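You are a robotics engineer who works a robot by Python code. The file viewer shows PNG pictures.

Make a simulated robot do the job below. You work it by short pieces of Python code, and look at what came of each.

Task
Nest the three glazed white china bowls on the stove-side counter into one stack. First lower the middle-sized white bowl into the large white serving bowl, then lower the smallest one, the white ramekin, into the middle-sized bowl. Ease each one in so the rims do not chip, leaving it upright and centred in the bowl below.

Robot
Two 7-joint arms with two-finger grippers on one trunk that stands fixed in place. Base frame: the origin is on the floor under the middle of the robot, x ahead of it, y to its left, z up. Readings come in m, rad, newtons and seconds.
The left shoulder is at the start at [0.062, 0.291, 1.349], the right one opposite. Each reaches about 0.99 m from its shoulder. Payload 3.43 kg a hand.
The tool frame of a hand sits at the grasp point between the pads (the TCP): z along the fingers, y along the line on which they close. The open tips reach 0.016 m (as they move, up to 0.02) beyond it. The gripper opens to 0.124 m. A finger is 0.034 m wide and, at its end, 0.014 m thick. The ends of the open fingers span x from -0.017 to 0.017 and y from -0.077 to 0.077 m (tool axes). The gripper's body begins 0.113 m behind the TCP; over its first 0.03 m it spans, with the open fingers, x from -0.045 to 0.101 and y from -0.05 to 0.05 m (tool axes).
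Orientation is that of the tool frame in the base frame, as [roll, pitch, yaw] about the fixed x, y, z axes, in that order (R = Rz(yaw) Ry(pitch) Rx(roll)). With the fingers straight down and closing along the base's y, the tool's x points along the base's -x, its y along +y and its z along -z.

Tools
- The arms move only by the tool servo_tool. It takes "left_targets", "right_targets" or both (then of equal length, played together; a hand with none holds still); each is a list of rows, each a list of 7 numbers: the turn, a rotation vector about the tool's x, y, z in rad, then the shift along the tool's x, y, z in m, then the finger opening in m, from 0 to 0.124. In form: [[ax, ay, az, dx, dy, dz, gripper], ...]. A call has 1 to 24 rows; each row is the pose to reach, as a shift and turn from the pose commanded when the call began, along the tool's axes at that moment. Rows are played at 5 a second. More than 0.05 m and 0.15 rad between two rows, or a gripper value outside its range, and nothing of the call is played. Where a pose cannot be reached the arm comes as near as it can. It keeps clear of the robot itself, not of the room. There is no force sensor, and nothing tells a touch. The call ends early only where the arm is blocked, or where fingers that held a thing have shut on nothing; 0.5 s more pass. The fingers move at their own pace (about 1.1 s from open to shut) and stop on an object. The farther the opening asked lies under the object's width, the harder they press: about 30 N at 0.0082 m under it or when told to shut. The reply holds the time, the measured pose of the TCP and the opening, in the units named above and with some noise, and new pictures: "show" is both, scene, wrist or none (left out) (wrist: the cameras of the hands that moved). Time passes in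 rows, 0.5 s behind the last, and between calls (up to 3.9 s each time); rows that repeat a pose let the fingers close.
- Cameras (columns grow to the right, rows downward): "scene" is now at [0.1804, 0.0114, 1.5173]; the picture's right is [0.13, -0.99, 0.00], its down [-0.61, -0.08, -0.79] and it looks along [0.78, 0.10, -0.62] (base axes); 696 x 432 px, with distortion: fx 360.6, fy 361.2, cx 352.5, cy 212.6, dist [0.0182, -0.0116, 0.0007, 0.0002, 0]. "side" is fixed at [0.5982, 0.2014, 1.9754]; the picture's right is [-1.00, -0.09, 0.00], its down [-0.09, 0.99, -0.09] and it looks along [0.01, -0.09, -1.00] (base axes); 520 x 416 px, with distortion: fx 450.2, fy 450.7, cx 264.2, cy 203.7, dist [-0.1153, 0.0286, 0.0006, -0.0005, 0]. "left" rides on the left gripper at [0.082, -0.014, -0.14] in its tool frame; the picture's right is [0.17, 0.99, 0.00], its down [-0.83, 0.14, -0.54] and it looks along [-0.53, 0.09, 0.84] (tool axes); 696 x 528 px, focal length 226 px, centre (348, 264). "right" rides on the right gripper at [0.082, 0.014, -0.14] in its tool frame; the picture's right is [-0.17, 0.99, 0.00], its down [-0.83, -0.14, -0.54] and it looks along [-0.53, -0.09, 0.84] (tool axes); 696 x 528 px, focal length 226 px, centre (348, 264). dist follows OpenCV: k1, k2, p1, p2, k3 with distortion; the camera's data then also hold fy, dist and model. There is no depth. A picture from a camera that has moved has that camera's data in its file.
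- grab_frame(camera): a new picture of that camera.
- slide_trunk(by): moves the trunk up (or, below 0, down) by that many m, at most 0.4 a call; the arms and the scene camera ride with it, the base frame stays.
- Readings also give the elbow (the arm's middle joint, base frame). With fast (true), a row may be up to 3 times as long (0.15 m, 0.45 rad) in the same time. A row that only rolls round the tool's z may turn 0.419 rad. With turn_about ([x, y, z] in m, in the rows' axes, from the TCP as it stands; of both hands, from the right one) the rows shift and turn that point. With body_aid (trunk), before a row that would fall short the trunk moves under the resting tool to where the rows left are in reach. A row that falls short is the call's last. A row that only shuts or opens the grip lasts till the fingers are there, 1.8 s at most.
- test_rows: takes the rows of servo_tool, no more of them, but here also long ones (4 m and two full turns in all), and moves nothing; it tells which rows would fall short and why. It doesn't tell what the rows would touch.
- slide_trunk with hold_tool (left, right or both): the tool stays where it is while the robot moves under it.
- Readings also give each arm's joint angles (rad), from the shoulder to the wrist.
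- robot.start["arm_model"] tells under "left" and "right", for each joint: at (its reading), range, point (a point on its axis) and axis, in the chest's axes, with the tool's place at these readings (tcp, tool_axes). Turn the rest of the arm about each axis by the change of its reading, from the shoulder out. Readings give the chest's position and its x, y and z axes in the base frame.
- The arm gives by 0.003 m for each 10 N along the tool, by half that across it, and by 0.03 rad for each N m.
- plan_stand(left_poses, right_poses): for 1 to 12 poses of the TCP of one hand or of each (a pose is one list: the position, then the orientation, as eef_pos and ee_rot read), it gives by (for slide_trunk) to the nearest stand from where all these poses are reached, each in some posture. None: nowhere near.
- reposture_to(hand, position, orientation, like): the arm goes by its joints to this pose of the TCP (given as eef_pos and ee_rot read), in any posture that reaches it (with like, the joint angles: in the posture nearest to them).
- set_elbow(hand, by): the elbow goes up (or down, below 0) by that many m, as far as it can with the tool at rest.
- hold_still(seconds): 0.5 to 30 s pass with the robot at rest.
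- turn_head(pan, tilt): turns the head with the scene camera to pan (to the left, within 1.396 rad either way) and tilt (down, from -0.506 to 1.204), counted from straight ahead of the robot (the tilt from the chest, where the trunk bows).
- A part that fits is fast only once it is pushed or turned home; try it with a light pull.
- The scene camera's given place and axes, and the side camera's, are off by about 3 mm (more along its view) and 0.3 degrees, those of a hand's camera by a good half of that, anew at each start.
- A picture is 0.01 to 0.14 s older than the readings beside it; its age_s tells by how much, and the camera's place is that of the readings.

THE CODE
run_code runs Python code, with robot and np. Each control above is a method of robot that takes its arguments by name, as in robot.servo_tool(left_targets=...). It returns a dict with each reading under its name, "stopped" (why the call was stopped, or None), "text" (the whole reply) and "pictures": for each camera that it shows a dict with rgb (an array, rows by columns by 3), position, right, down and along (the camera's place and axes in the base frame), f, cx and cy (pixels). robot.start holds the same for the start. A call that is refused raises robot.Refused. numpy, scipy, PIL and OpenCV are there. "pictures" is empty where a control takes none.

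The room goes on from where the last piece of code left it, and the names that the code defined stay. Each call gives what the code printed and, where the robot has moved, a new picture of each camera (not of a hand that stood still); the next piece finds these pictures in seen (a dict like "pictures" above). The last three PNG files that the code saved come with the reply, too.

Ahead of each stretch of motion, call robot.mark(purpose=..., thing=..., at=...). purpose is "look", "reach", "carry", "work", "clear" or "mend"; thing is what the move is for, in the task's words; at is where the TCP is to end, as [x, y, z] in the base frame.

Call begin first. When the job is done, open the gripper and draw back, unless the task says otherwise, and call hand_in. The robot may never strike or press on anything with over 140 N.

Request:
begin()

```text
The code runs in /workdir/runs/start0.
clock: 0.0
left_eef_pos: [0.4834, 0.414, 1.286]
left_ee_rot: [3.141, 0.0, -3.141]
left_gripper_width: 0.1239
left_joint angles: [0.017, 2.494, 0.517, 1.85, -1.218, 0.777, 2.421]
left_elbow: [0.2031, 0.5076, 1.6311]
right_eef_pos: [0.421, -0.1007, 1.2735]
right_ee_rot: [-3.141, 0.0, -3.141]
right_gripper_width: 0.1239
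right_joint angles: [2.805, 0.305, -1.824, 1.986, -1.239, 0.733, -3.011]
right_elbow: [0.3192, -0.379, 1.6198]
trunk travel left (down, up): [-0.5, 0.09]
chest position: [0.0441, 0.0008, 1.3575]
chest axes: [[0.923, 0.0, -0.3849], [0.0, 1.0, 0.0], [0.3849, 0.0, 0.923]]
head pan, tilt: [0.133, 0.665]
at 0 s; pictures: scene, right, left, side
```

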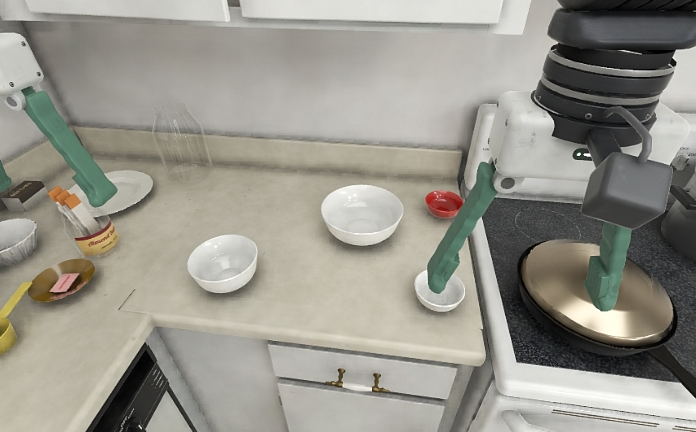

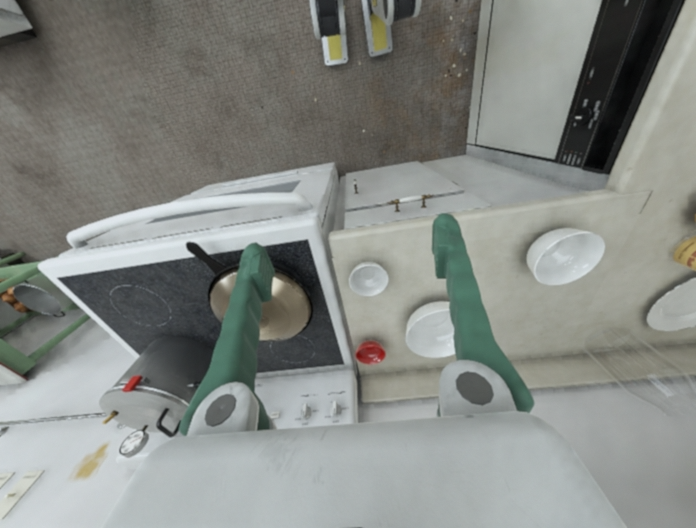

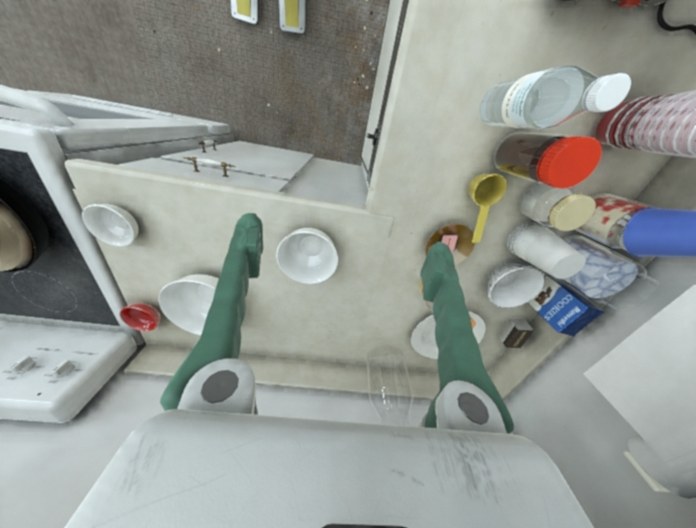

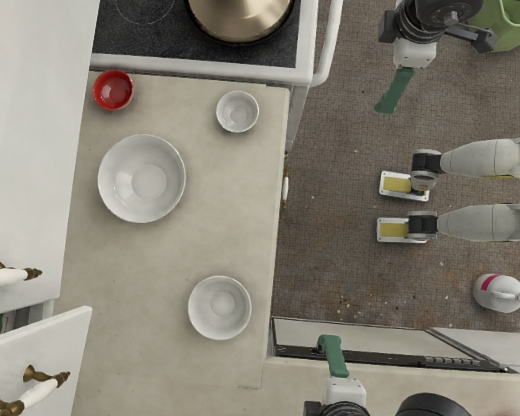

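```python
import cv2, json
from PIL import Image
S=robot.start
for k,v in S.items():
    if k!='pictures': print(k, v)
for c,p in S['pictures'].items():
    print(c,{k:(v if k!='rgb' else v.shape) for k,v in p.items()})
P0=S['pictures']
def crop(p,x0,y0,x1,y1,s,name):
    im=p['rgb'][y0:y1,x0:x1]
    im=cv2.resize(im,None,fx=s,fy=s,interpolation=cv2.INTER_CUBIC)
    Image.fromarray(im).save(name)
crop(P0['side'],70,50,310,360,4,'side.png')
crop(P0['scene'],170,160,490,330,4,'scene.png')
```

```text
stopped None
text clock: 0.0
left_eef_pos: [0.4834, 0.414, 1.286]
left_ee_rot: [3.141, 0.0, -3.141]
left_gripper_width: 0.1239
left_joint angles: [0.017, 2.494, 0.517, 1.85, -1.218, 0.777, 2.421]
left_elbow: [0.2031, 0.5076, 1.6311]
right_eef_pos: [0.421, -0.1007, 1.2735]
right_ee_rot: [-3.141, 0.0, -3.141]
right_gripper_width: 0.1239
right_joint angles: [2.805, 0.305, -1.824, 1.986, -1.239, 0.733, -3.011]
right_elbow: [0.3192, -0.379, 1.6198]
trunk travel left (down, up): [-0.5, 0.09]
chest position: [0.0441, 0.0008, 1.3575]
chest axes: [[0.923, 0.0, -0.3849], [0.0, 1.0, 0.0], [0.3849, 0.0, 0.923]]
head pan, tilt: [0.133, 0.665]
clock 0.0
left_eef_pos [0.4834, 0.414, 1.286]
left_ee_rot [3.141, 0.0, -3.141]
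left_gripper_width 0.1239
left_joint angles [0.017, 2.494, 0.517, 1.85, -1.218, 0.777, 2.421]
left_elbow [0.2031, 0.5076, 1.6311]
right_eef_pos [0.421, -0.1007, 1.2735]
right_ee_rot [-3.141, 0.0, -3.141]
right_gripper_width 0.1239
right_joint angles [2.805, 0.305, -1.824, 1.986, -1.239, 0.733, -3.011]
right_elbow [0.3192, -0.379, 1.6198]
trunk travel left (down, up) [-0.5, 0.09]
chest position [0.0441, 0.0008, 1.3575]
chest axes [[0.923, 0.0, -0.3849], [0.0, 1.0, 0.0], [0.3849, 0.0, 0.923]]
head pan, tilt [0.133, 0.665]
arm_model {'left': {'at': [0.0178, 2.49425, 0.51679, 1.84987, -1.21876, 0.77685, 2.4199], 'range': [[-1.15192, 2.96706], [-0.40143, 2.56563], [-2.56563, 2.56563], [0.03491, 2.51327], [-1.46608, 1.46608], [-2.00713, 2.00713], [-3.00197, 3.00197]], 'point': [[0.02, 0.216, 0.0], [0.02, 0.291, 0.0], [0.0184, 0.3606, 0.0921], [0.0423, 0.5104, 0.317], [0.2789, 0.3757, 0.3668], [0.3399, 0.4128, 0.3302], [0.3611, 0.4128, 0.2794]], 'axis': [[0.0, -1.0, 0.0], [0.9998, 0.0, 0.0178], [0.0142, -0.6031, -0.7976], [0.5033, 0.6935, -0.5154], [-0.2244, -0.4711, -0.853], [-0.6098, 0.7507, -0.2542], [-0.3848, 0.0, 0.923]], 'slides': [False, False, False, False, False, False, False], 'tcp': [0.4342, 0.4128, 0.1041], 'tool_axes': [[-0.923, 0.0, -0.3848], [0.0, 1.0, 0.0], [0.3848, 0.0, -0.923]]}, 'right': {'at': [2.80492, 0.30456, -1.82457, 1.98531, -1.23936, 0.73286, -3.00999], 'range': [[-1.15192, 2.96706], [-0.40143, 2.56563], [-2.56563, 2.56563], [0.03491, 2.51327], [-1.46608, 1.46608], [-2.00713, 2.00713], [-3.00197, 3.00197]], 'point': [[0.02, -0.2161, 0.0], [0.02, -0.291, 0.0], [0.0564, -0.3256, 0.1039], [0.1519, -0.3767, 0.3526], [0.2144, -0.108, 0.3299], [0.2865, -0.101, 0.2953], [0.3077, -0.101, 0.2446]], 'axis': [[0.0, -1.0, 0.0], [0.9439, 0.0, -0.3303], [0.3151, -0.2999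, 0.9004], [-0.8888, 0.2396, 0.3908], [0.4225, 0.0974, 0.9011], [-0.1211, 0.9914, -0.0504], [0.385, 0.0001, -0.9229]], 'slides': [False, False, False, False, False, False, False], 'tcp': [0.3808, -0.101, 0.0692], 'tool_axes': [[-0.9229, 0.0001, -0.385], [0.0001, 1.0, 0.0001], [0.385, 0.0001, -0.9229]]}}
scene {'position': array([0.1804, 0.0114, 1.5173]), 'right': array([ 0.1315, -0.9913,  0.    ]), 'down': array([-0.6112, -0.0811, -0.7873]), 'along': array([ 0.7805,  0.1035, -0.6165]), 'f': 360.6, 'cx': 352.5, 'cy': 212.6, 'fy': 361.2, 'dist': array([ 0.0182, -0.0116,  0.0007,  0.0002,  0.    ]), 'model': 'radial', 'age_s': 0.098, 'rgb': (432, 696, 3)}
right {'position': array([ 0.3403, -0.0875,  1.415 ]), 'right': array([0.1671, 0.986 , 0.001 ]), 'down': array([ 0.8301, -0.1413,  0.5396]), 'along': array([ 0.5321, -0.0893, -0.8419]), 'f': 225.6, 'cx': 348.0, 'cy': 264.0, 'age_s': 0.105, 'rgb': (528, 696, 3)}
left {'position': array([0.4035, 0.3989, 1.4263]), 'right': array([-1.671e-01,  9.860e-01, -1.000e-04]), 'down': array([0.8308, 0.1408, 0.5385]), 'along': array([ 0.531 ,  0.09  , -0.8426]), 'f': 225.6, 'cx': 348.0, 'cy': 264.0, 'age_s': 0.086, 'rgb': (528, 696, 3)}
side {'position': array([0.5982, 0.2014, 1.9754]), 'right': array([-0.9958, -0.0919,  0.    ]), 'down': array([-0.0915,  0.9918, -0.0889]), 'along': array([ 0.0082, -0.0885, -0.996 ]), 'f': 450.2, 'cx': 264.2, 'cy': 203.7, 'fy': 450.7, 'dist': array([-0.1153,  0.0286,  0.0006, -0.0005,  0.    ]), 'model': 'radial', 'age_s': 0.107, 'rgb': (416, 520, 3)}
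at 0 s; pictures: side.png, scene.png
```

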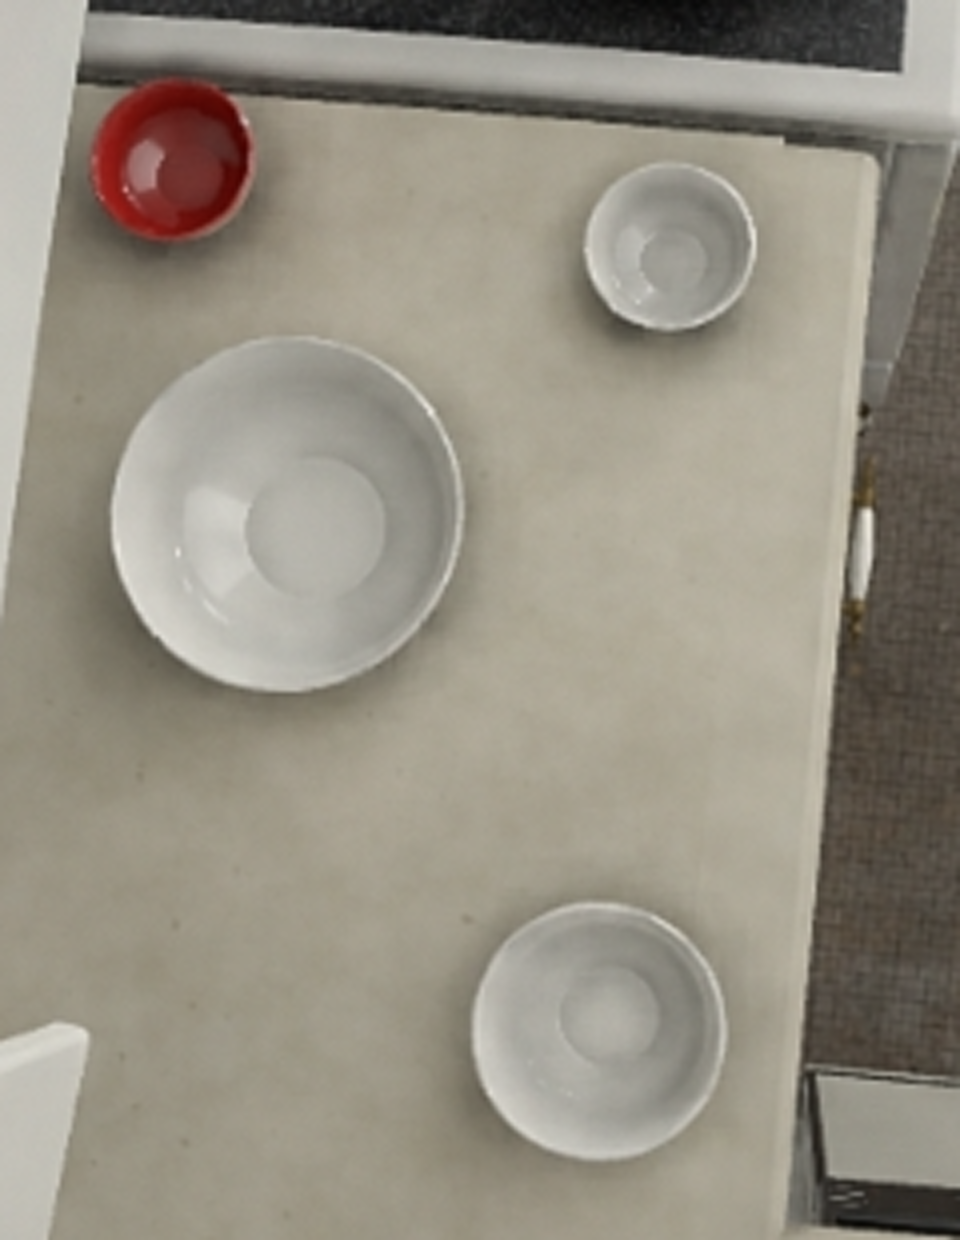

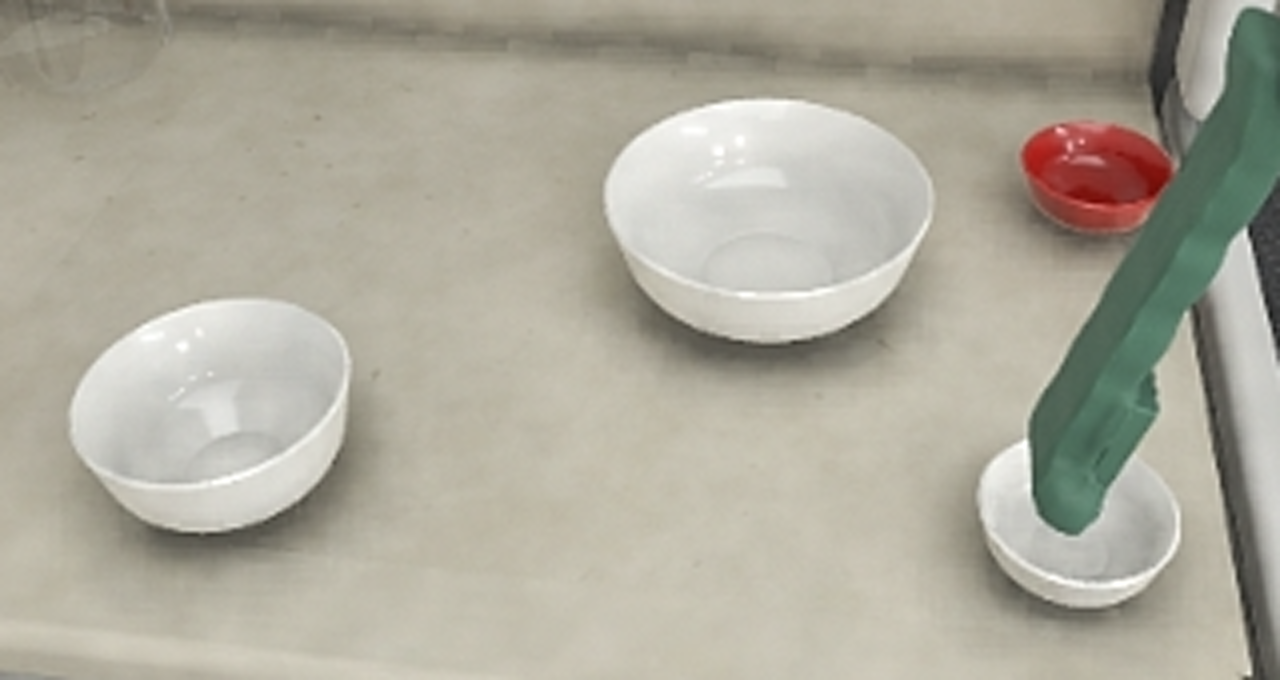

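```python
from scipy.optimize import least_squares
from scipy.spatial.transform import Rotation as Rot
def Kof(p):
    K=np.array([[p['f'],0,p['cx']],[0,p.get('fy',p['f']),p['cy']],[0,0,1.]])
    d=np.array(p.get('dist',np.zeros(5)),float)
    R=np.array([p['right'],p['down'],p['along']],float)
    return K,d,R,np.array(p['position'],float)
def proj(p,X):
    K,d,R,t=Kof(p)
    Xc=(np.atleast_2d(X)-t)@R.T
    uv,_=cv2.projectPoints(Xc.reshape(-1,1,3),np.zeros(3),np.zeros(3),K,d)
    return uv.reshape(-1,2)
def rays(p,uv):
    K,d,R,t=Kof(p)
    n=cv2.undistortPoints(np.array(uv,float).reshape(-1,1,2),K,d).reshape(-1,2)
    D=np.c_[n,np.ones(len(n))]@R
    return t,D/np.linalg.norm(D,axis=1)[:,None]
def onz(p,uv,z):
    t,D=rays(p,uv)
    return t+D*((z-t[2])/D[:,2])[:,None]
def tri(obs):
    A=np.zeros((3,3));b=np.zeros(3)
    for p,uv in obs:
        t,D=rays(p,[uv]);d=D[0];M=np.eye(3)-np.outer(d,d);A+=M;b+=M@t
    X=np.linalg.solve(A,b)
    return X,[np.round(proj(p,X)[0]-uv,1) for p,uv in obs]
def un(pts,x0,y0,s): return (np.array(pts,float)+0.5)/s-0.5+[x0,y0]
rim={'L':{'side':un([(111,515),(290,337),(464,512),(285,691),(430,410),(158,638)],70,50,4),'scene':un([(604,200),(770,98),(934,200),(770,298),(660,122),(880,126)],170,160,4)},
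'M':{'side':un([(472,1030),(600,901),(727,1030),(598,1160)],70,50,4),'scene':un([(70,425),(245,298),(351,365),(165,490),(140,325)],170,160,4)},
'S':{'side':un([(585,247),(670,162),(757,245),(670,331)],70,50,4),'scene':un([(977,500),(1181,525),(1100,590),(1020,441)],170,160,4)}}
def fitrim(obs,x0):
    def res(x):
        r=[]
        for p,uv in obs:
            X=onz(p,uv,x[2]);r+=list((np.linalg.norm(X[:,:2]-x[:2],axis=1)-x[3]))
        return np.array(r)
    s=least_squares(res,x0)
    return s.x,np.std(s.fun)
B={}
for k in rim:
    B[k],e=fitrim([(P0[c],uv) for c,uv in rim[k].items()],[.7,.1,.97,.07]);print(k,B[k].round(4),e)
crop(P0['left'],60,180,360,350,4,'left.png')
crop(P0['right'],330,200,630,380,4,'right.png')
```

```text
L [0.8876 0.0811 0.9792 0.1009] 0.0009170322131856275
M [ 143.2935 -251.5588    1.6062  289.4194] 0.013672040237688313
S [-64.4028 525.9022   1.6228 529.811 ] 0.010013440181875045
at 0 s; pictures: left.png, right.png
```

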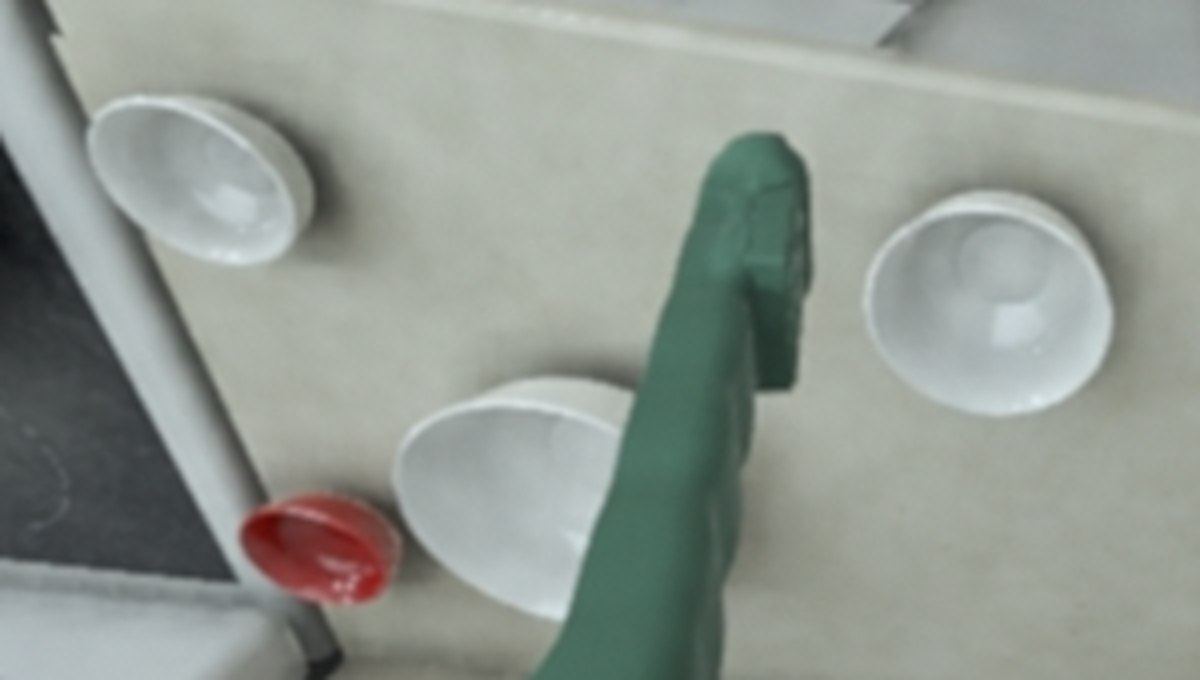

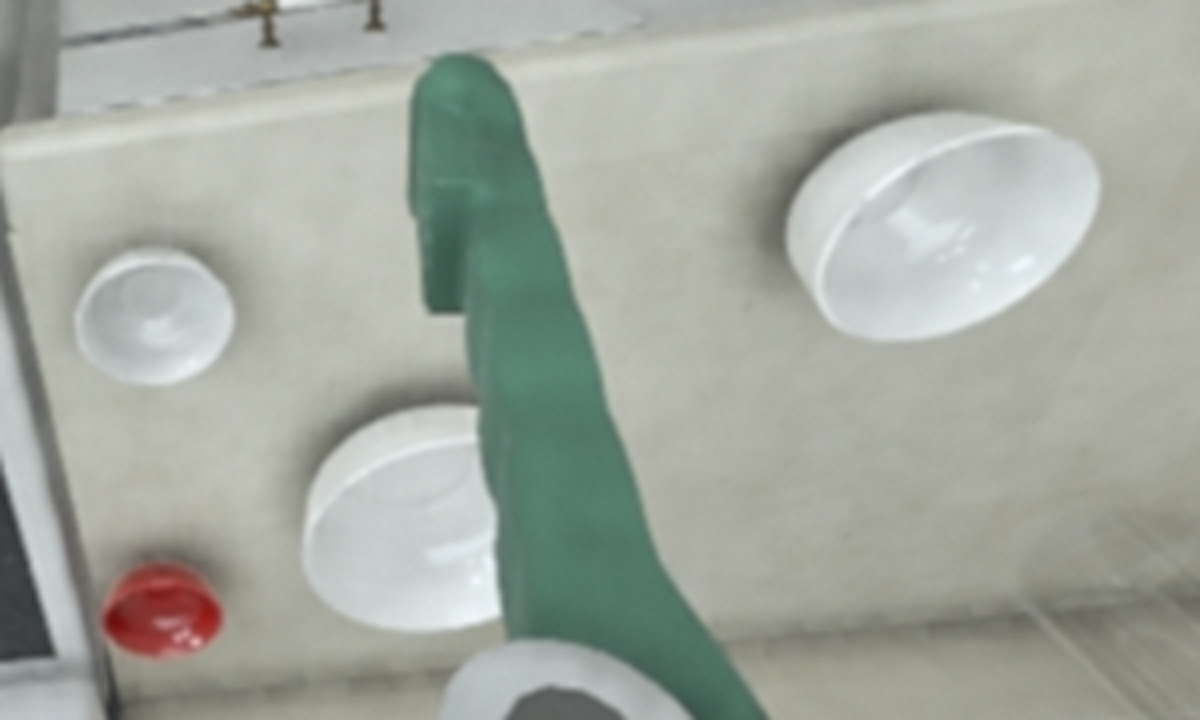

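```python
rim['M']['left']=un([(864,305),(1000,415),(1113,315),(985,207),(900,374),(1080,385)],60,180,4)
rim['M']['right']=un([(815,285),(900,341),(1101,185),(1020,127),(900,170),(1030,280)],330,200,4)
rim['S']['left']=un([(88,140),(140,95),(300,215),(240,265),(150,235),(235,130)],60,180,4)
rim['S']['right']=un([(76,320),(155,385),(235,315),(155,261)],330,200,4)
rim['L']['left']=un([(394,475),(540,616),(450,570),(500,398)],60,180,4)
rim['L']['right']=un([(303,550),(420,632),(400,447)],330,200,4)
g={'L':[.88,.08,.98,.1],'M':[.68,.35,.97,.07],'S':[.69,-.1,.95,.05]}
for k in rim:
    for cams in (['side','scene'],['left','right'],['side','scene','left','right']):
        B[k],e=fitrim([(P0[c],rim[k][c]) for c in cams],g[k]);print(k,cams,B[k].round(4),round(e,4))
# inner floors
fl={'L':{'side':un([(246,528),(385,528),(315,457),(315,598)],70,50,4),'scene':un([(706,270),(835,270),(770,232)],170,160,4)},
'M':{'side':un([(560,1017),(659,1017),(610,968),(610,1064)],70,50,4),'scene':un([(187,470),(240,433),(275,445)],170,160,4),'left':un([(958,260),(1048,262),(1003,223),(1003,303)],60,180,4)},
'S':{'side':un([(639,262),(706,262),(672,229),(672,295)],70,50,4),'scene':un([(1110,555),(1095,578)],170,160,4),'right':un([(122,298),(175,295),(148,274)],330,200,4)}}
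for k in fl:
    print('floor',k,fitrim([(P0[c],uv) for c,uv in fl[k].items()],[*B[k][:2],.92,.03]))
# counter marks
print(tri([(P0['side'],(261,388)),(P0['scene'],(135,290)),(P0['left'],(393,216)),(P0['right'],(651,191))]))
crop(P0['side'],160,280,400,416,4,'side.png')
crop(P0['scene'],0,0,696,432,2,'scene.png')
```

```text
L ['side', 'scene'] [0.8876 0.0811 0.9792 0.1009] 0.0009
L ['left', 'right'] [0.8847 0.0877 0.9915 0.1031] 0.0012
L ['side', 'scene', 'left', 'right'] [0.8847 0.0812 0.9875 0.0999] 0.0046
M ['side', 'scene'] [0.6821 0.3508 0.9773 0.0707] 0.0016
M ['left', 'right'] [0.6827 0.3512 0.9867 0.0692] 0.0017
M ['side', 'scene', 'left', 'right'] [0.6816 0.3505 0.9845 0.0696] 0.0036
S ['side', 'scene'] [ 0.6897 -0.1015  0.9421  0.0512] 0.0011
S ['left', 'right'] [ 0.6891 -0.0936  0.9575  0.0507] 0.0012
S ['side', 'scene', 'left', 'right'] [ 0.6893 -0.0985  0.9527  0.0511] 0.0038
floor L (array([0.88899546, 0.0792821 , 0.91002903, 0.04238169]), np.float64(0.000489253116392882))
floor M (array([0.68303329, 0.35042636, 0.91518644, 0.02763934]), np.float64(0.003131759981679994))
floor S (array([ 0.68997609, -0.09981045,  0.91547574,  0.02002771]), np.float64(0.003583371649117289))
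(array([0.57859632, 0.5222726 , 0.9378944 ]), [array([-1.2, -2.7]), array([-11. ,   9.1]), array([-4.6,  4.2]), array([1.9, 3.6])])
at 0 s; pictures: side.png, scene.png
```

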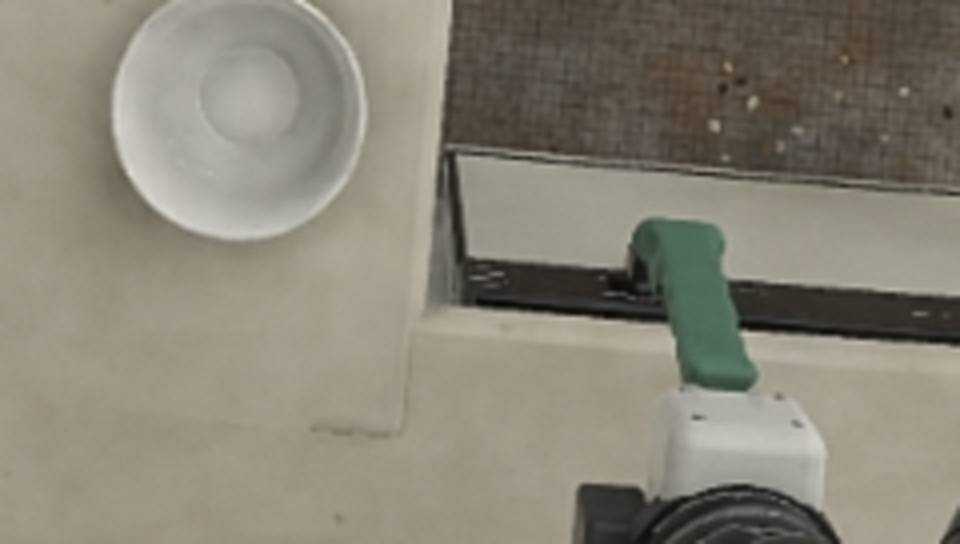

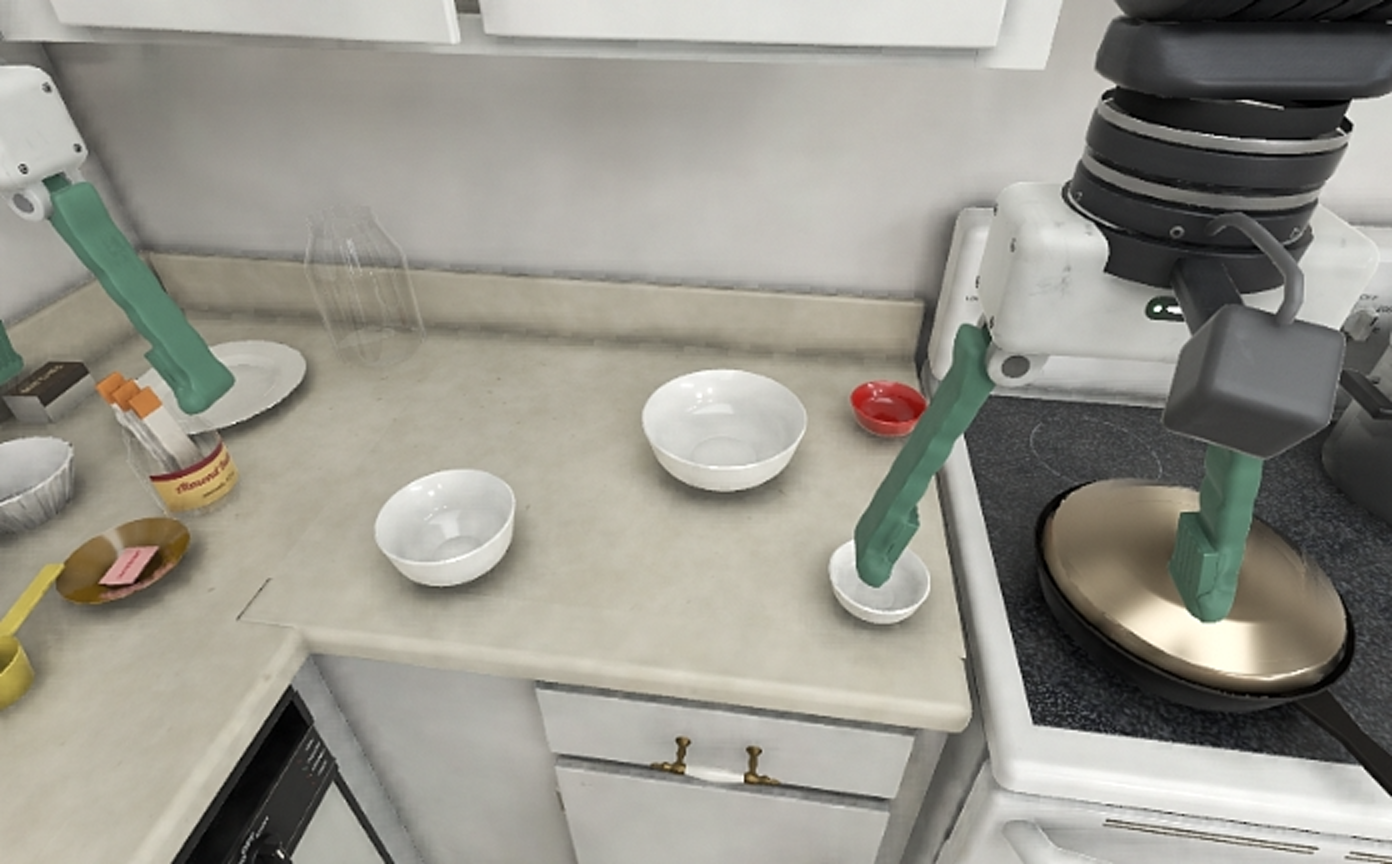

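```python
def avg(cam,n=6):
    ps=[robot.grab_frame(camera=cam)['pictures'][cam] for _ in range(n)]
    p=dict(ps[-1]);p['rgbf']=np.mean([q['rgb'].astype(float) for q in ps],0);p['rgb']=p['rgbf'].round().astype(np.uint8)
    for k in ('position','right','down','along'): p[k]=np.mean([q[k] for q in ps],0)
    return p
A0={c:avg(c) for c in ('scene','side','left','right')}
r=robot.grab_frame(camera='scene');print(r['text'])
for c in A0: print(c,A0[c]['position'],A0[c]['along'])
crop(A0['scene'],400,130,680,330,5,'scene.png')
crop(A0['right'],170,190,550,450,3,'right.png')
crop(A0['scene'],180,175,420,305,6,'scene2.png')
```

```text
taken
scene [0.1804 0.0114 1.5173] [ 0.7805  0.1035 -0.6165]
side [0.5982 0.2014 1.9754] [ 0.0082 -0.0885 -0.996 ]
left [0.4035 0.3989 1.4263] [ 0.531   0.09   -0.8426]
right [ 0.3403 -0.0875  1.415 ] [ 0.5321 -0.0893 -0.8419]
at 0 s; pictures: scene.png, right.png, scene2.png
```

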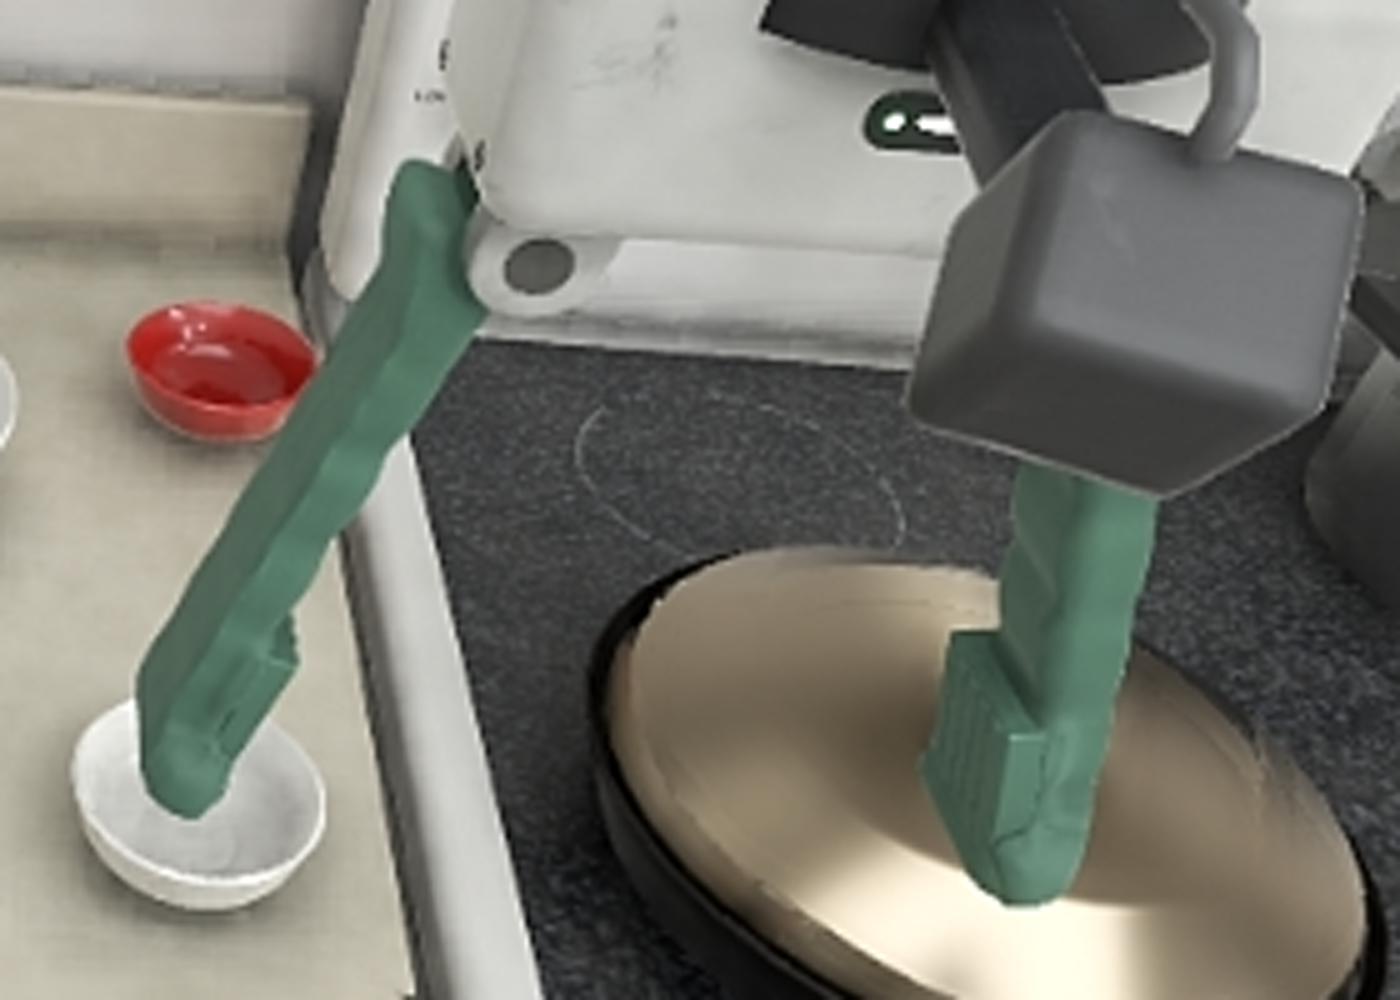

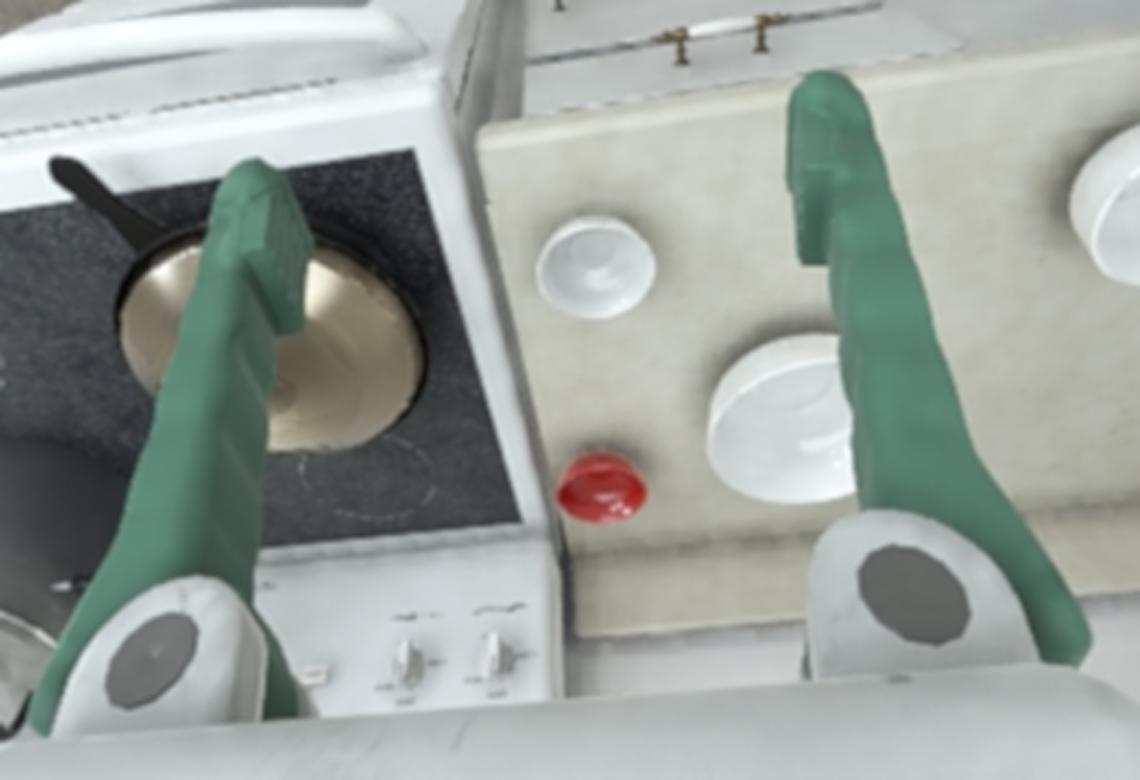

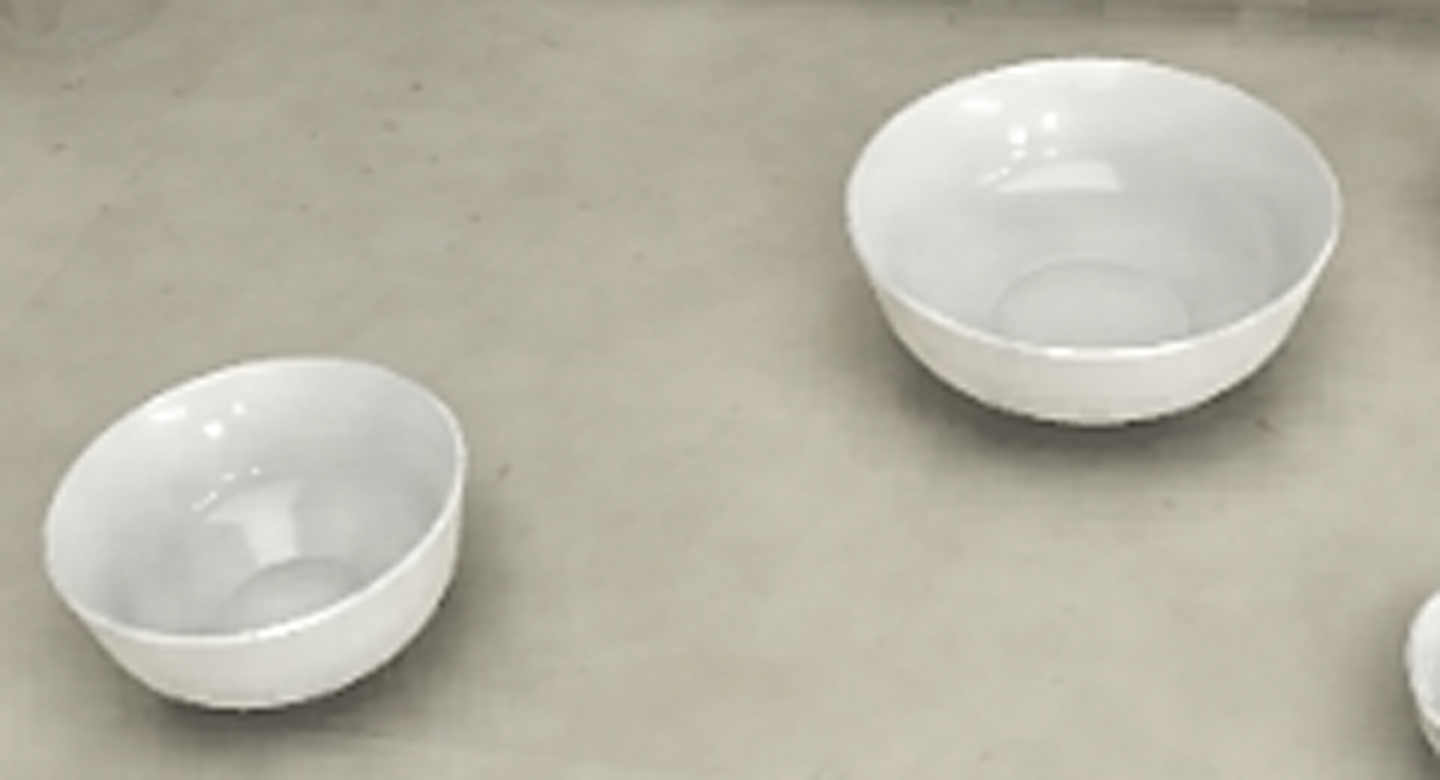

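```python
def T_of(r,h): return np.array(r[h+'_eef_pos']),Rot.from_euler('xyz',r[h+'_ee_rot']).as_matrix()
pR,RR=T_of(S,'right');pL,RL=T_of(S,'left')
def ft(a,b):
    X,e=tri([(A0['scene'],un([a],400,130,5)[0]),(A0['right'],un([b],170,190,3)[0])]);return ((X-pR)@RR).round(4),e
print('pivot',ft((538,266),(914,594)))
print('pad top inner corner -y finger',ft((1010,737),(262,255)))
print('pad top far corner -y finger',ft((953,632),(303,330)))
print('pad top outer corner -y finger',ft((1040,735),(243,255)))
print('pad bottom corner -y finger',ft((997,840),(272,195)))
print('pad top inner corner +y',ft((298,662),(803,170)))
# outline of fingers on planes x=const from wrist cam
def onx(p,uv,x,pos,R):
    t,D=rays(p,uv);t=(t-pos)@R;D=D@R
    return t+D*((x-t[0])/D[:,0])[:,None]
print(onx(A0['right'],un([(825,71),(860,90),(880,150),(905,230),(935,330),(975,455),(790,110),(830,170),(860,300)],170,190,3),0.015,pR,RR).round(4))
# specks
sp=[((503,470),(467,918)),((417,86),(175,924)),((476,217),(183,1142))]
for a,b in sp:
    print(tri([(A0['scene'],un([a],180,175,6)[0]),(A0['side'],un([b],70,50,4)[0])]))
for a in [(503,470),(417,86),(476,217),(58,147),(390,127),(103,210),(1267,425)]:
    X=onz(A0['scene'],un([a],180,175,6),0.905);print(a,X.round(3),((proj(A0['side'],X)-[70,50]+.5)*4).round())
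print('corner',tri([(A0['side'],un([(402,432)],160,280,4)[0]),(A0['scene'],un([(238,619)],0,0,2)[0])]))
print('corner2',tri([(A0['side'],un([(783,140)],70,50,4)[0]),(A0['scene'],un([(965,657)],0,0,2)[0])]))
for z in (1.33,1.36,1.39,1.42):
    print(z,onz(A0['side'],[(100,0),(80,140),(59,297)],z).round(3).tolist(),onz(A0['scene'],[(243,17),(498,23),(522,34)],z).round(3).tolist())
crop(A0['side'],0,0,520,416,2,'side.png')
```

```text
pivot (array([ 0.0218,  0.0347, -0.1098]), [array([ 0.7, -2.6]), array([-1.4, -8.1])])
pad top inner corner -y finger (array([-0.0062, -0.0757,  0.0005]), [array([-4. , -0.7]), array([-4.1, -0.1])])
pad top far corner -y finger (array([-0.0257, -0.07  , -0.0067]), [array([-4.3, -1.4]), array([-4.5, -0.9])])
pad top outer corner -y finger (array([-0.0032, -0.078 , -0.0034]), [array([-4. , -0.4]), array([-4.1,  0.1])])
pad bottom corner -y finger (array([ 0.0018, -0.0768,  0.0184]), [array([-4.9, -1.1]), array([-4.8, -0.4])])
pad top inner corner +y (array([ 0.0135,  0.0524, -0.0245]), [array([-1.6, -3.7]), array([-3.5, -4.5])])
[[ 0.015   0.0706  0.0099]
 [ 0.015   0.0734 -0.0031]
 [ 0.015   0.0665 -0.0296]
 [ 0.015   0.0597 -0.0547]
 [ 0.015   0.0538 -0.0764]
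 [ 0.015   0.0489 -0.095 ]
 [ 0.015   0.0572 -0.0075]
 [ 0.015   0.0559 -0.0341]
 [ 0.015   0.0474 -0.0691]]
(array([0.77281695, 0.30383146, 0.90490663]), [array([ 1.1, -0.3]), array([0.4, 1.1])])
(array([0.89840901, 0.33732328, 1.01167525]), [array([12.3, -3.1]), array([ 5.6, 13.2])])
(array([0.94937049, 0.42148575, 0.88206201]), [array([-13. ,   0.8]), array([ -3.4, -14.7])])
(503, 470) [[0.772 0.306 0.905]] [[471. 927.]]
(417, 86) [[1.029 0.437 0.905]] [[  26. 1101.]]
(476, 217) [[0.93  0.372 0.905]] [[ 197. 1011.]]
(58, 147) [[0.956 0.589 0.905]] [[ 119. 1370.]]
(390, 127) [[0.993 0.438 0.905]] [[  83. 1109.]]
(103, 210) [[0.912 0.545 0.905]] [[ 198. 1304.]]
(1267, 425) [[0.838 0.003 0.905]] [[415. 414.]]
corner (array([0.57477606, 0.5391042 , 0.90924071]), [array([0.7, 1.2]), array([ 1.9, -0.5])])
corner2 (array([ 0.63120258, -0.18757249,  0.89998373]), [array([-0. ,  0.6]), array([ 0.8, -0.1])])
1.33 [[0.888, -0.15, 1.33], [0.885, 0.074, 1.33], [0.888, 0.307, 1.33]] [[1.226, 0.448, 1.33], [1.233, -0.219, 1.33], [1.115, -0.25, 1.33]]
1.36 [[0.875, -0.134, 1.36], [0.872, 0.08, 1.36], [0.874, 0.302, 1.36]] [[1.058, 0.378, 1.36], [1.064, -0.182, 1.36], [0.965, -0.208, 1.36]]
1.39 [[0.861, -0.118, 1.39], [0.859, 0.086, 1.39], [0.861, 0.297, 1.39]] [[0.891, 0.308, 1.39], [0.896, -0.145, 1.39], [0.815, -0.166, 1.39]]
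1.42 [[0.848, -0.101, 1.42], [0.845, 0.092, 1.42], [0.847, 0.292, 1.42]] [[0.723, 0.238, 1.42], [0.727, -0.108, 1.42], [0.666, -0.125, 1.42]]
at 0 s; pictures: side.png
```

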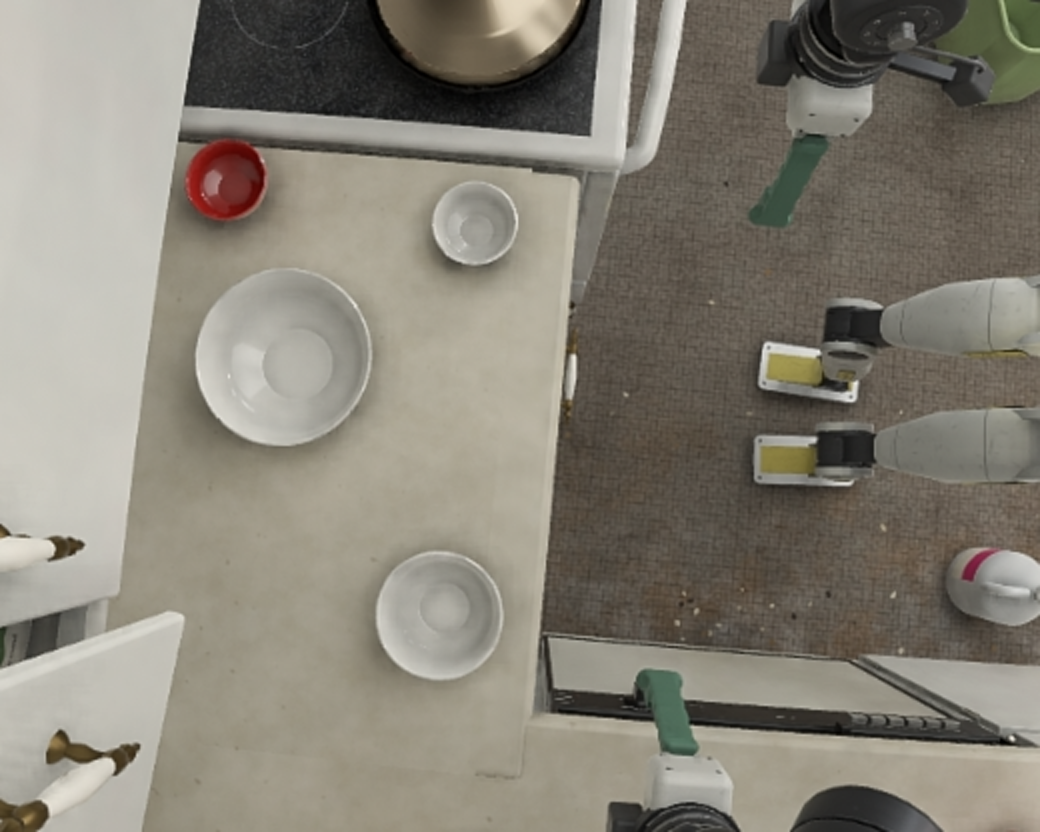

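```python
from scipy.ndimage import map_coordinates, gaussian_filter, binary_dilation
from scipy.spatial import ConvexHull
def circ(c,z,r,n=120):
    a=np.linspace(0,2*np.pi,n,endpoint=False);return np.c_[c[0]+r*np.cos(a),c[1]+r*np.sin(a),np.full(n,z)]
def prof(b,n=40):
    # b: x,y,ztop,R,a1,a2,a3,H ; returns z,r of outer surface
    rho=0.002
    th=np.linspace(np.pi/2,0,6)[:-1]
    d=np.linspace(0,1,n)*0.88
    z=np.r_[b[2]-rho+rho*np.sin(th),b[2]-rho-d*b[7]]
    r=np.r_[b[3]-rho+rho*np.cos(th),b[3]*(1-b[4]*d-b[5]*d**2-b[6]*d**4)]
    return z,r
def green(p):
    im=p['rgb'].astype(int);return binary_dilation((im[...,1]-im[...,0]>18),iterations=4)
def silh(p,b,w=4,n=90):
    z,r=prof(b);uv=proj(p,np.vstack([circ(b,zz,rr) for zz,rr in zip(z,r)]))
    h=uv[ConvexHull(uv).vertices];h=np.vstack([h,h[:1]])
    s=np.r_[0,np.cumsum(np.linalg.norm(np.diff(h,axis=0),axis=1))];q=np.linspace(0,s[-1],n,endpoint=False)
    c=np.c_[np.interp(q,s,h[:,0]),np.interp(q,s,h[:,1])]
    t=np.roll(c,-1,0)-np.roll(c,1,0);t/=np.linalg.norm(t,axis=1)[:,None];nn=np.c_[t[:,1],-t[:,0]]
    im=gaussian_filter(p.get('rgbf',p['rgb'])[...,2].astype(float),0.5);G=green(p);out=[]
    o=np.arange(-w,w+.01,.1)
    for ci,ni in zip(c,nn):
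        P=ci+o[:,None]*ni
        if P.min()<1 or P[:,0].max()>im.shape[1]-2 or P[:,1].max()>im.shape[0]-2: continue
        if G[P[:,1].astype(int),P[:,0].astype(int)].any(): continue
        v=map_coordinates(im,[P[:,1],P[:,0]],order=3,prefilter=False);gr=-np.gradient(v,o);i=gr.argmax()
        if 0<i<len(o)-1 and gr[i]>4: out.append(P[i])
    return np.array(out)
bm={'L':np.array([.886,.083,.984,.101,.15,.15,.3,.078]),'M':np.array([.682,.351,.981,.0705,.1,.1,.4,.075]),'S':np.array([.6895,-.099,.948,.051,.15,.15,.3,.042])}
SIL={(c,k):silh(A0[c],bm[k]) for c in A0 for k in bm}
def sres(p,uv,b):
    t,D=rays(p,uv);z,r=prof(b)
    s=(z[None]-t[2])/D[:,2:3];X=t[:2]+s[...,None]*D[:,None,:2]-b[:2]
    rr=np.linalg.norm(X,axis=2);d=rr-r;i=d.argmin(1);j=np.arange(len(D))
    u=X[j,i]/rr[j,i][:,None];slope=(u*D[:,:2]).sum(1)/D[:,2]
    return d[j,i]/np.sqrt(1+slope**2)/s[j,i]*p['f']
def corr(p,x):
    q=dict(p);M=Rot.from_rotvec(x[3:6]).as_matrix()
    q['position']=p['position']+x[:3]
    for k in ('right','down','along'): q[k]=M@p[k]
    return q
cams=list(A0);sig={'scene':(.003,.005),'side':(.003,.005),'left':(.0018,.003),'right':(.0018,.003)}
def unpack(x):
    bb={k:np.r_[x[7*i:7*i+7],bm[k][7]] for i,k in enumerate(bm)}
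    cc={c:x[21+6*i:27+6*i] for i,c in enumerate(cams)};return bb,cc
def RES(x):
    bb,cc=unpack(x);r=[]
    for c in cams:
        p=corr(A0[c],cc[c])
        for k in bb: r.append(sres(p,SIL[c,k],bb[k])/0.6)
        r.append(cc[c][:3]/sig[c][0]);r.append(cc[c][3:]/sig[c][1])
    for k in bb: r.append((bb[k][4:7]-bm[k][4:7])/0.15)
    return np.concatenate(r)
x0=np.r_[np.concatenate([bm[k][:7] for k in bm]),np.zeros(24)]
sol=least_squares(RES,x0,loss='soft_l1',f_scale=2,x_scale=0.01)
bb,cc=unpack(sol.x)
for k in bb:
    print(k,bb[k].round(4));z,r=prof(bb[k],9);print(np.c_[bb[k][2]-z,r][5:].round(4).tolist())
for c in cc: print(c,cc[c].round(4),[round(np.std(sres(corr(A0[c],cc[c]),SIL[c,k],bb[k])),2) for k in bb])
def overlay(p,box,s,name,pts=(),curves=()):
    x0,y0,x1,y1=box
    im=cv2.resize(p['rgb'][y0:y1,x0:x1],None,fx=s,fy=s,interpolation=cv2.INTER_CUBIC).copy()
    for uv in pts:
        for u in uv: cv2.circle(im,tuple(((u-[x0,y0]+.5)*s-.5).round().astype(int).tolist()),1,(255,0,0),-1)
    for X in curves:
        for u in proj(p,X): cv2.circle(im,tuple(((u-[x0,y0]+.5)*s-.5).round().astype(int).tolist()),1,(0,0,255),-1)
    Image.fromarray(im).save(name)
overlay(corr(A0['scene'],cc['scene']),(170,160,490,330),4,'scene.png',[SIL['scene',k] for k in bb],[circ(bb[k],bb[k][2],bb[k][3]-.002,50) for k in bb])
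overlay(corr(A0['right'],cc['right']),(330,200,630,380),4,'right.png',[SIL['right',k] for k in bb],[circ(bb[k],bb[k][2],bb[k][3]-.002,50) for k in bb])
```

```text
L [ 0.8838  0.0843  0.9927  0.0999  0.2313 -0.075   0.4488  0.078 ]
[[0.002, 0.0999], [0.0106, 0.0974], [0.0192, 0.0951], [0.0277, 0.0925], [0.0363, 0.0895], [0.0449, 0.0853], [0.0535, 0.0794], [0.0621, 0.0708], [0.0706, 0.0585]]
M [ 0.6819  0.3512  0.9882  0.0699  0.2404 -0.0993  0.6026  0.075 ]
[[0.002, 0.0699], [0.0102, 0.0681], [0.0185, 0.0664], [0.0268, 0.0646], [0.035, 0.0623], [0.0433, 0.0589], [0.0515, 0.0538], [0.0597, 0.0463], [0.068, 0.0352]]
S [ 0.6883 -0.0958  0.9567  0.0503  0.2256  0.0365  0.3027  0.042 ]
[[0.002, 0.0503], [0.0066, 0.049], [0.0112, 0.0476], [0.0159, 0.0461], [0.0205, 0.0443], [0.0251, 0.0421], [0.0297, 0.0391], [0.0343, 0.0351], [0.039, 0.0297]]
scene [ 0.004   0.0006 -0.0003  0.001  -0.0066  0.0026] [np.float64(0.18), np.float64(0.17), np.float64(0.2)]
side [-0.0015  0.0002  0.0003  0.0034 -0.0006  0.0005] [np.float64(0.15), np.float64(0.13), np.float64(0.12)]
left [ 0.0001  0.0007 -0.0003  0.0009  0.0006 -0.0022] [np.float64(0.18), np.float64(0.21), np.float64(0.19)]
right [-0.0008 -0.001   0.0003 -0.0007 -0.      0.0009] [np.float64(0.1), np.float64(0.17), np.float64(0.16)]
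at 0 s; pictures: scene.png, right.png
```

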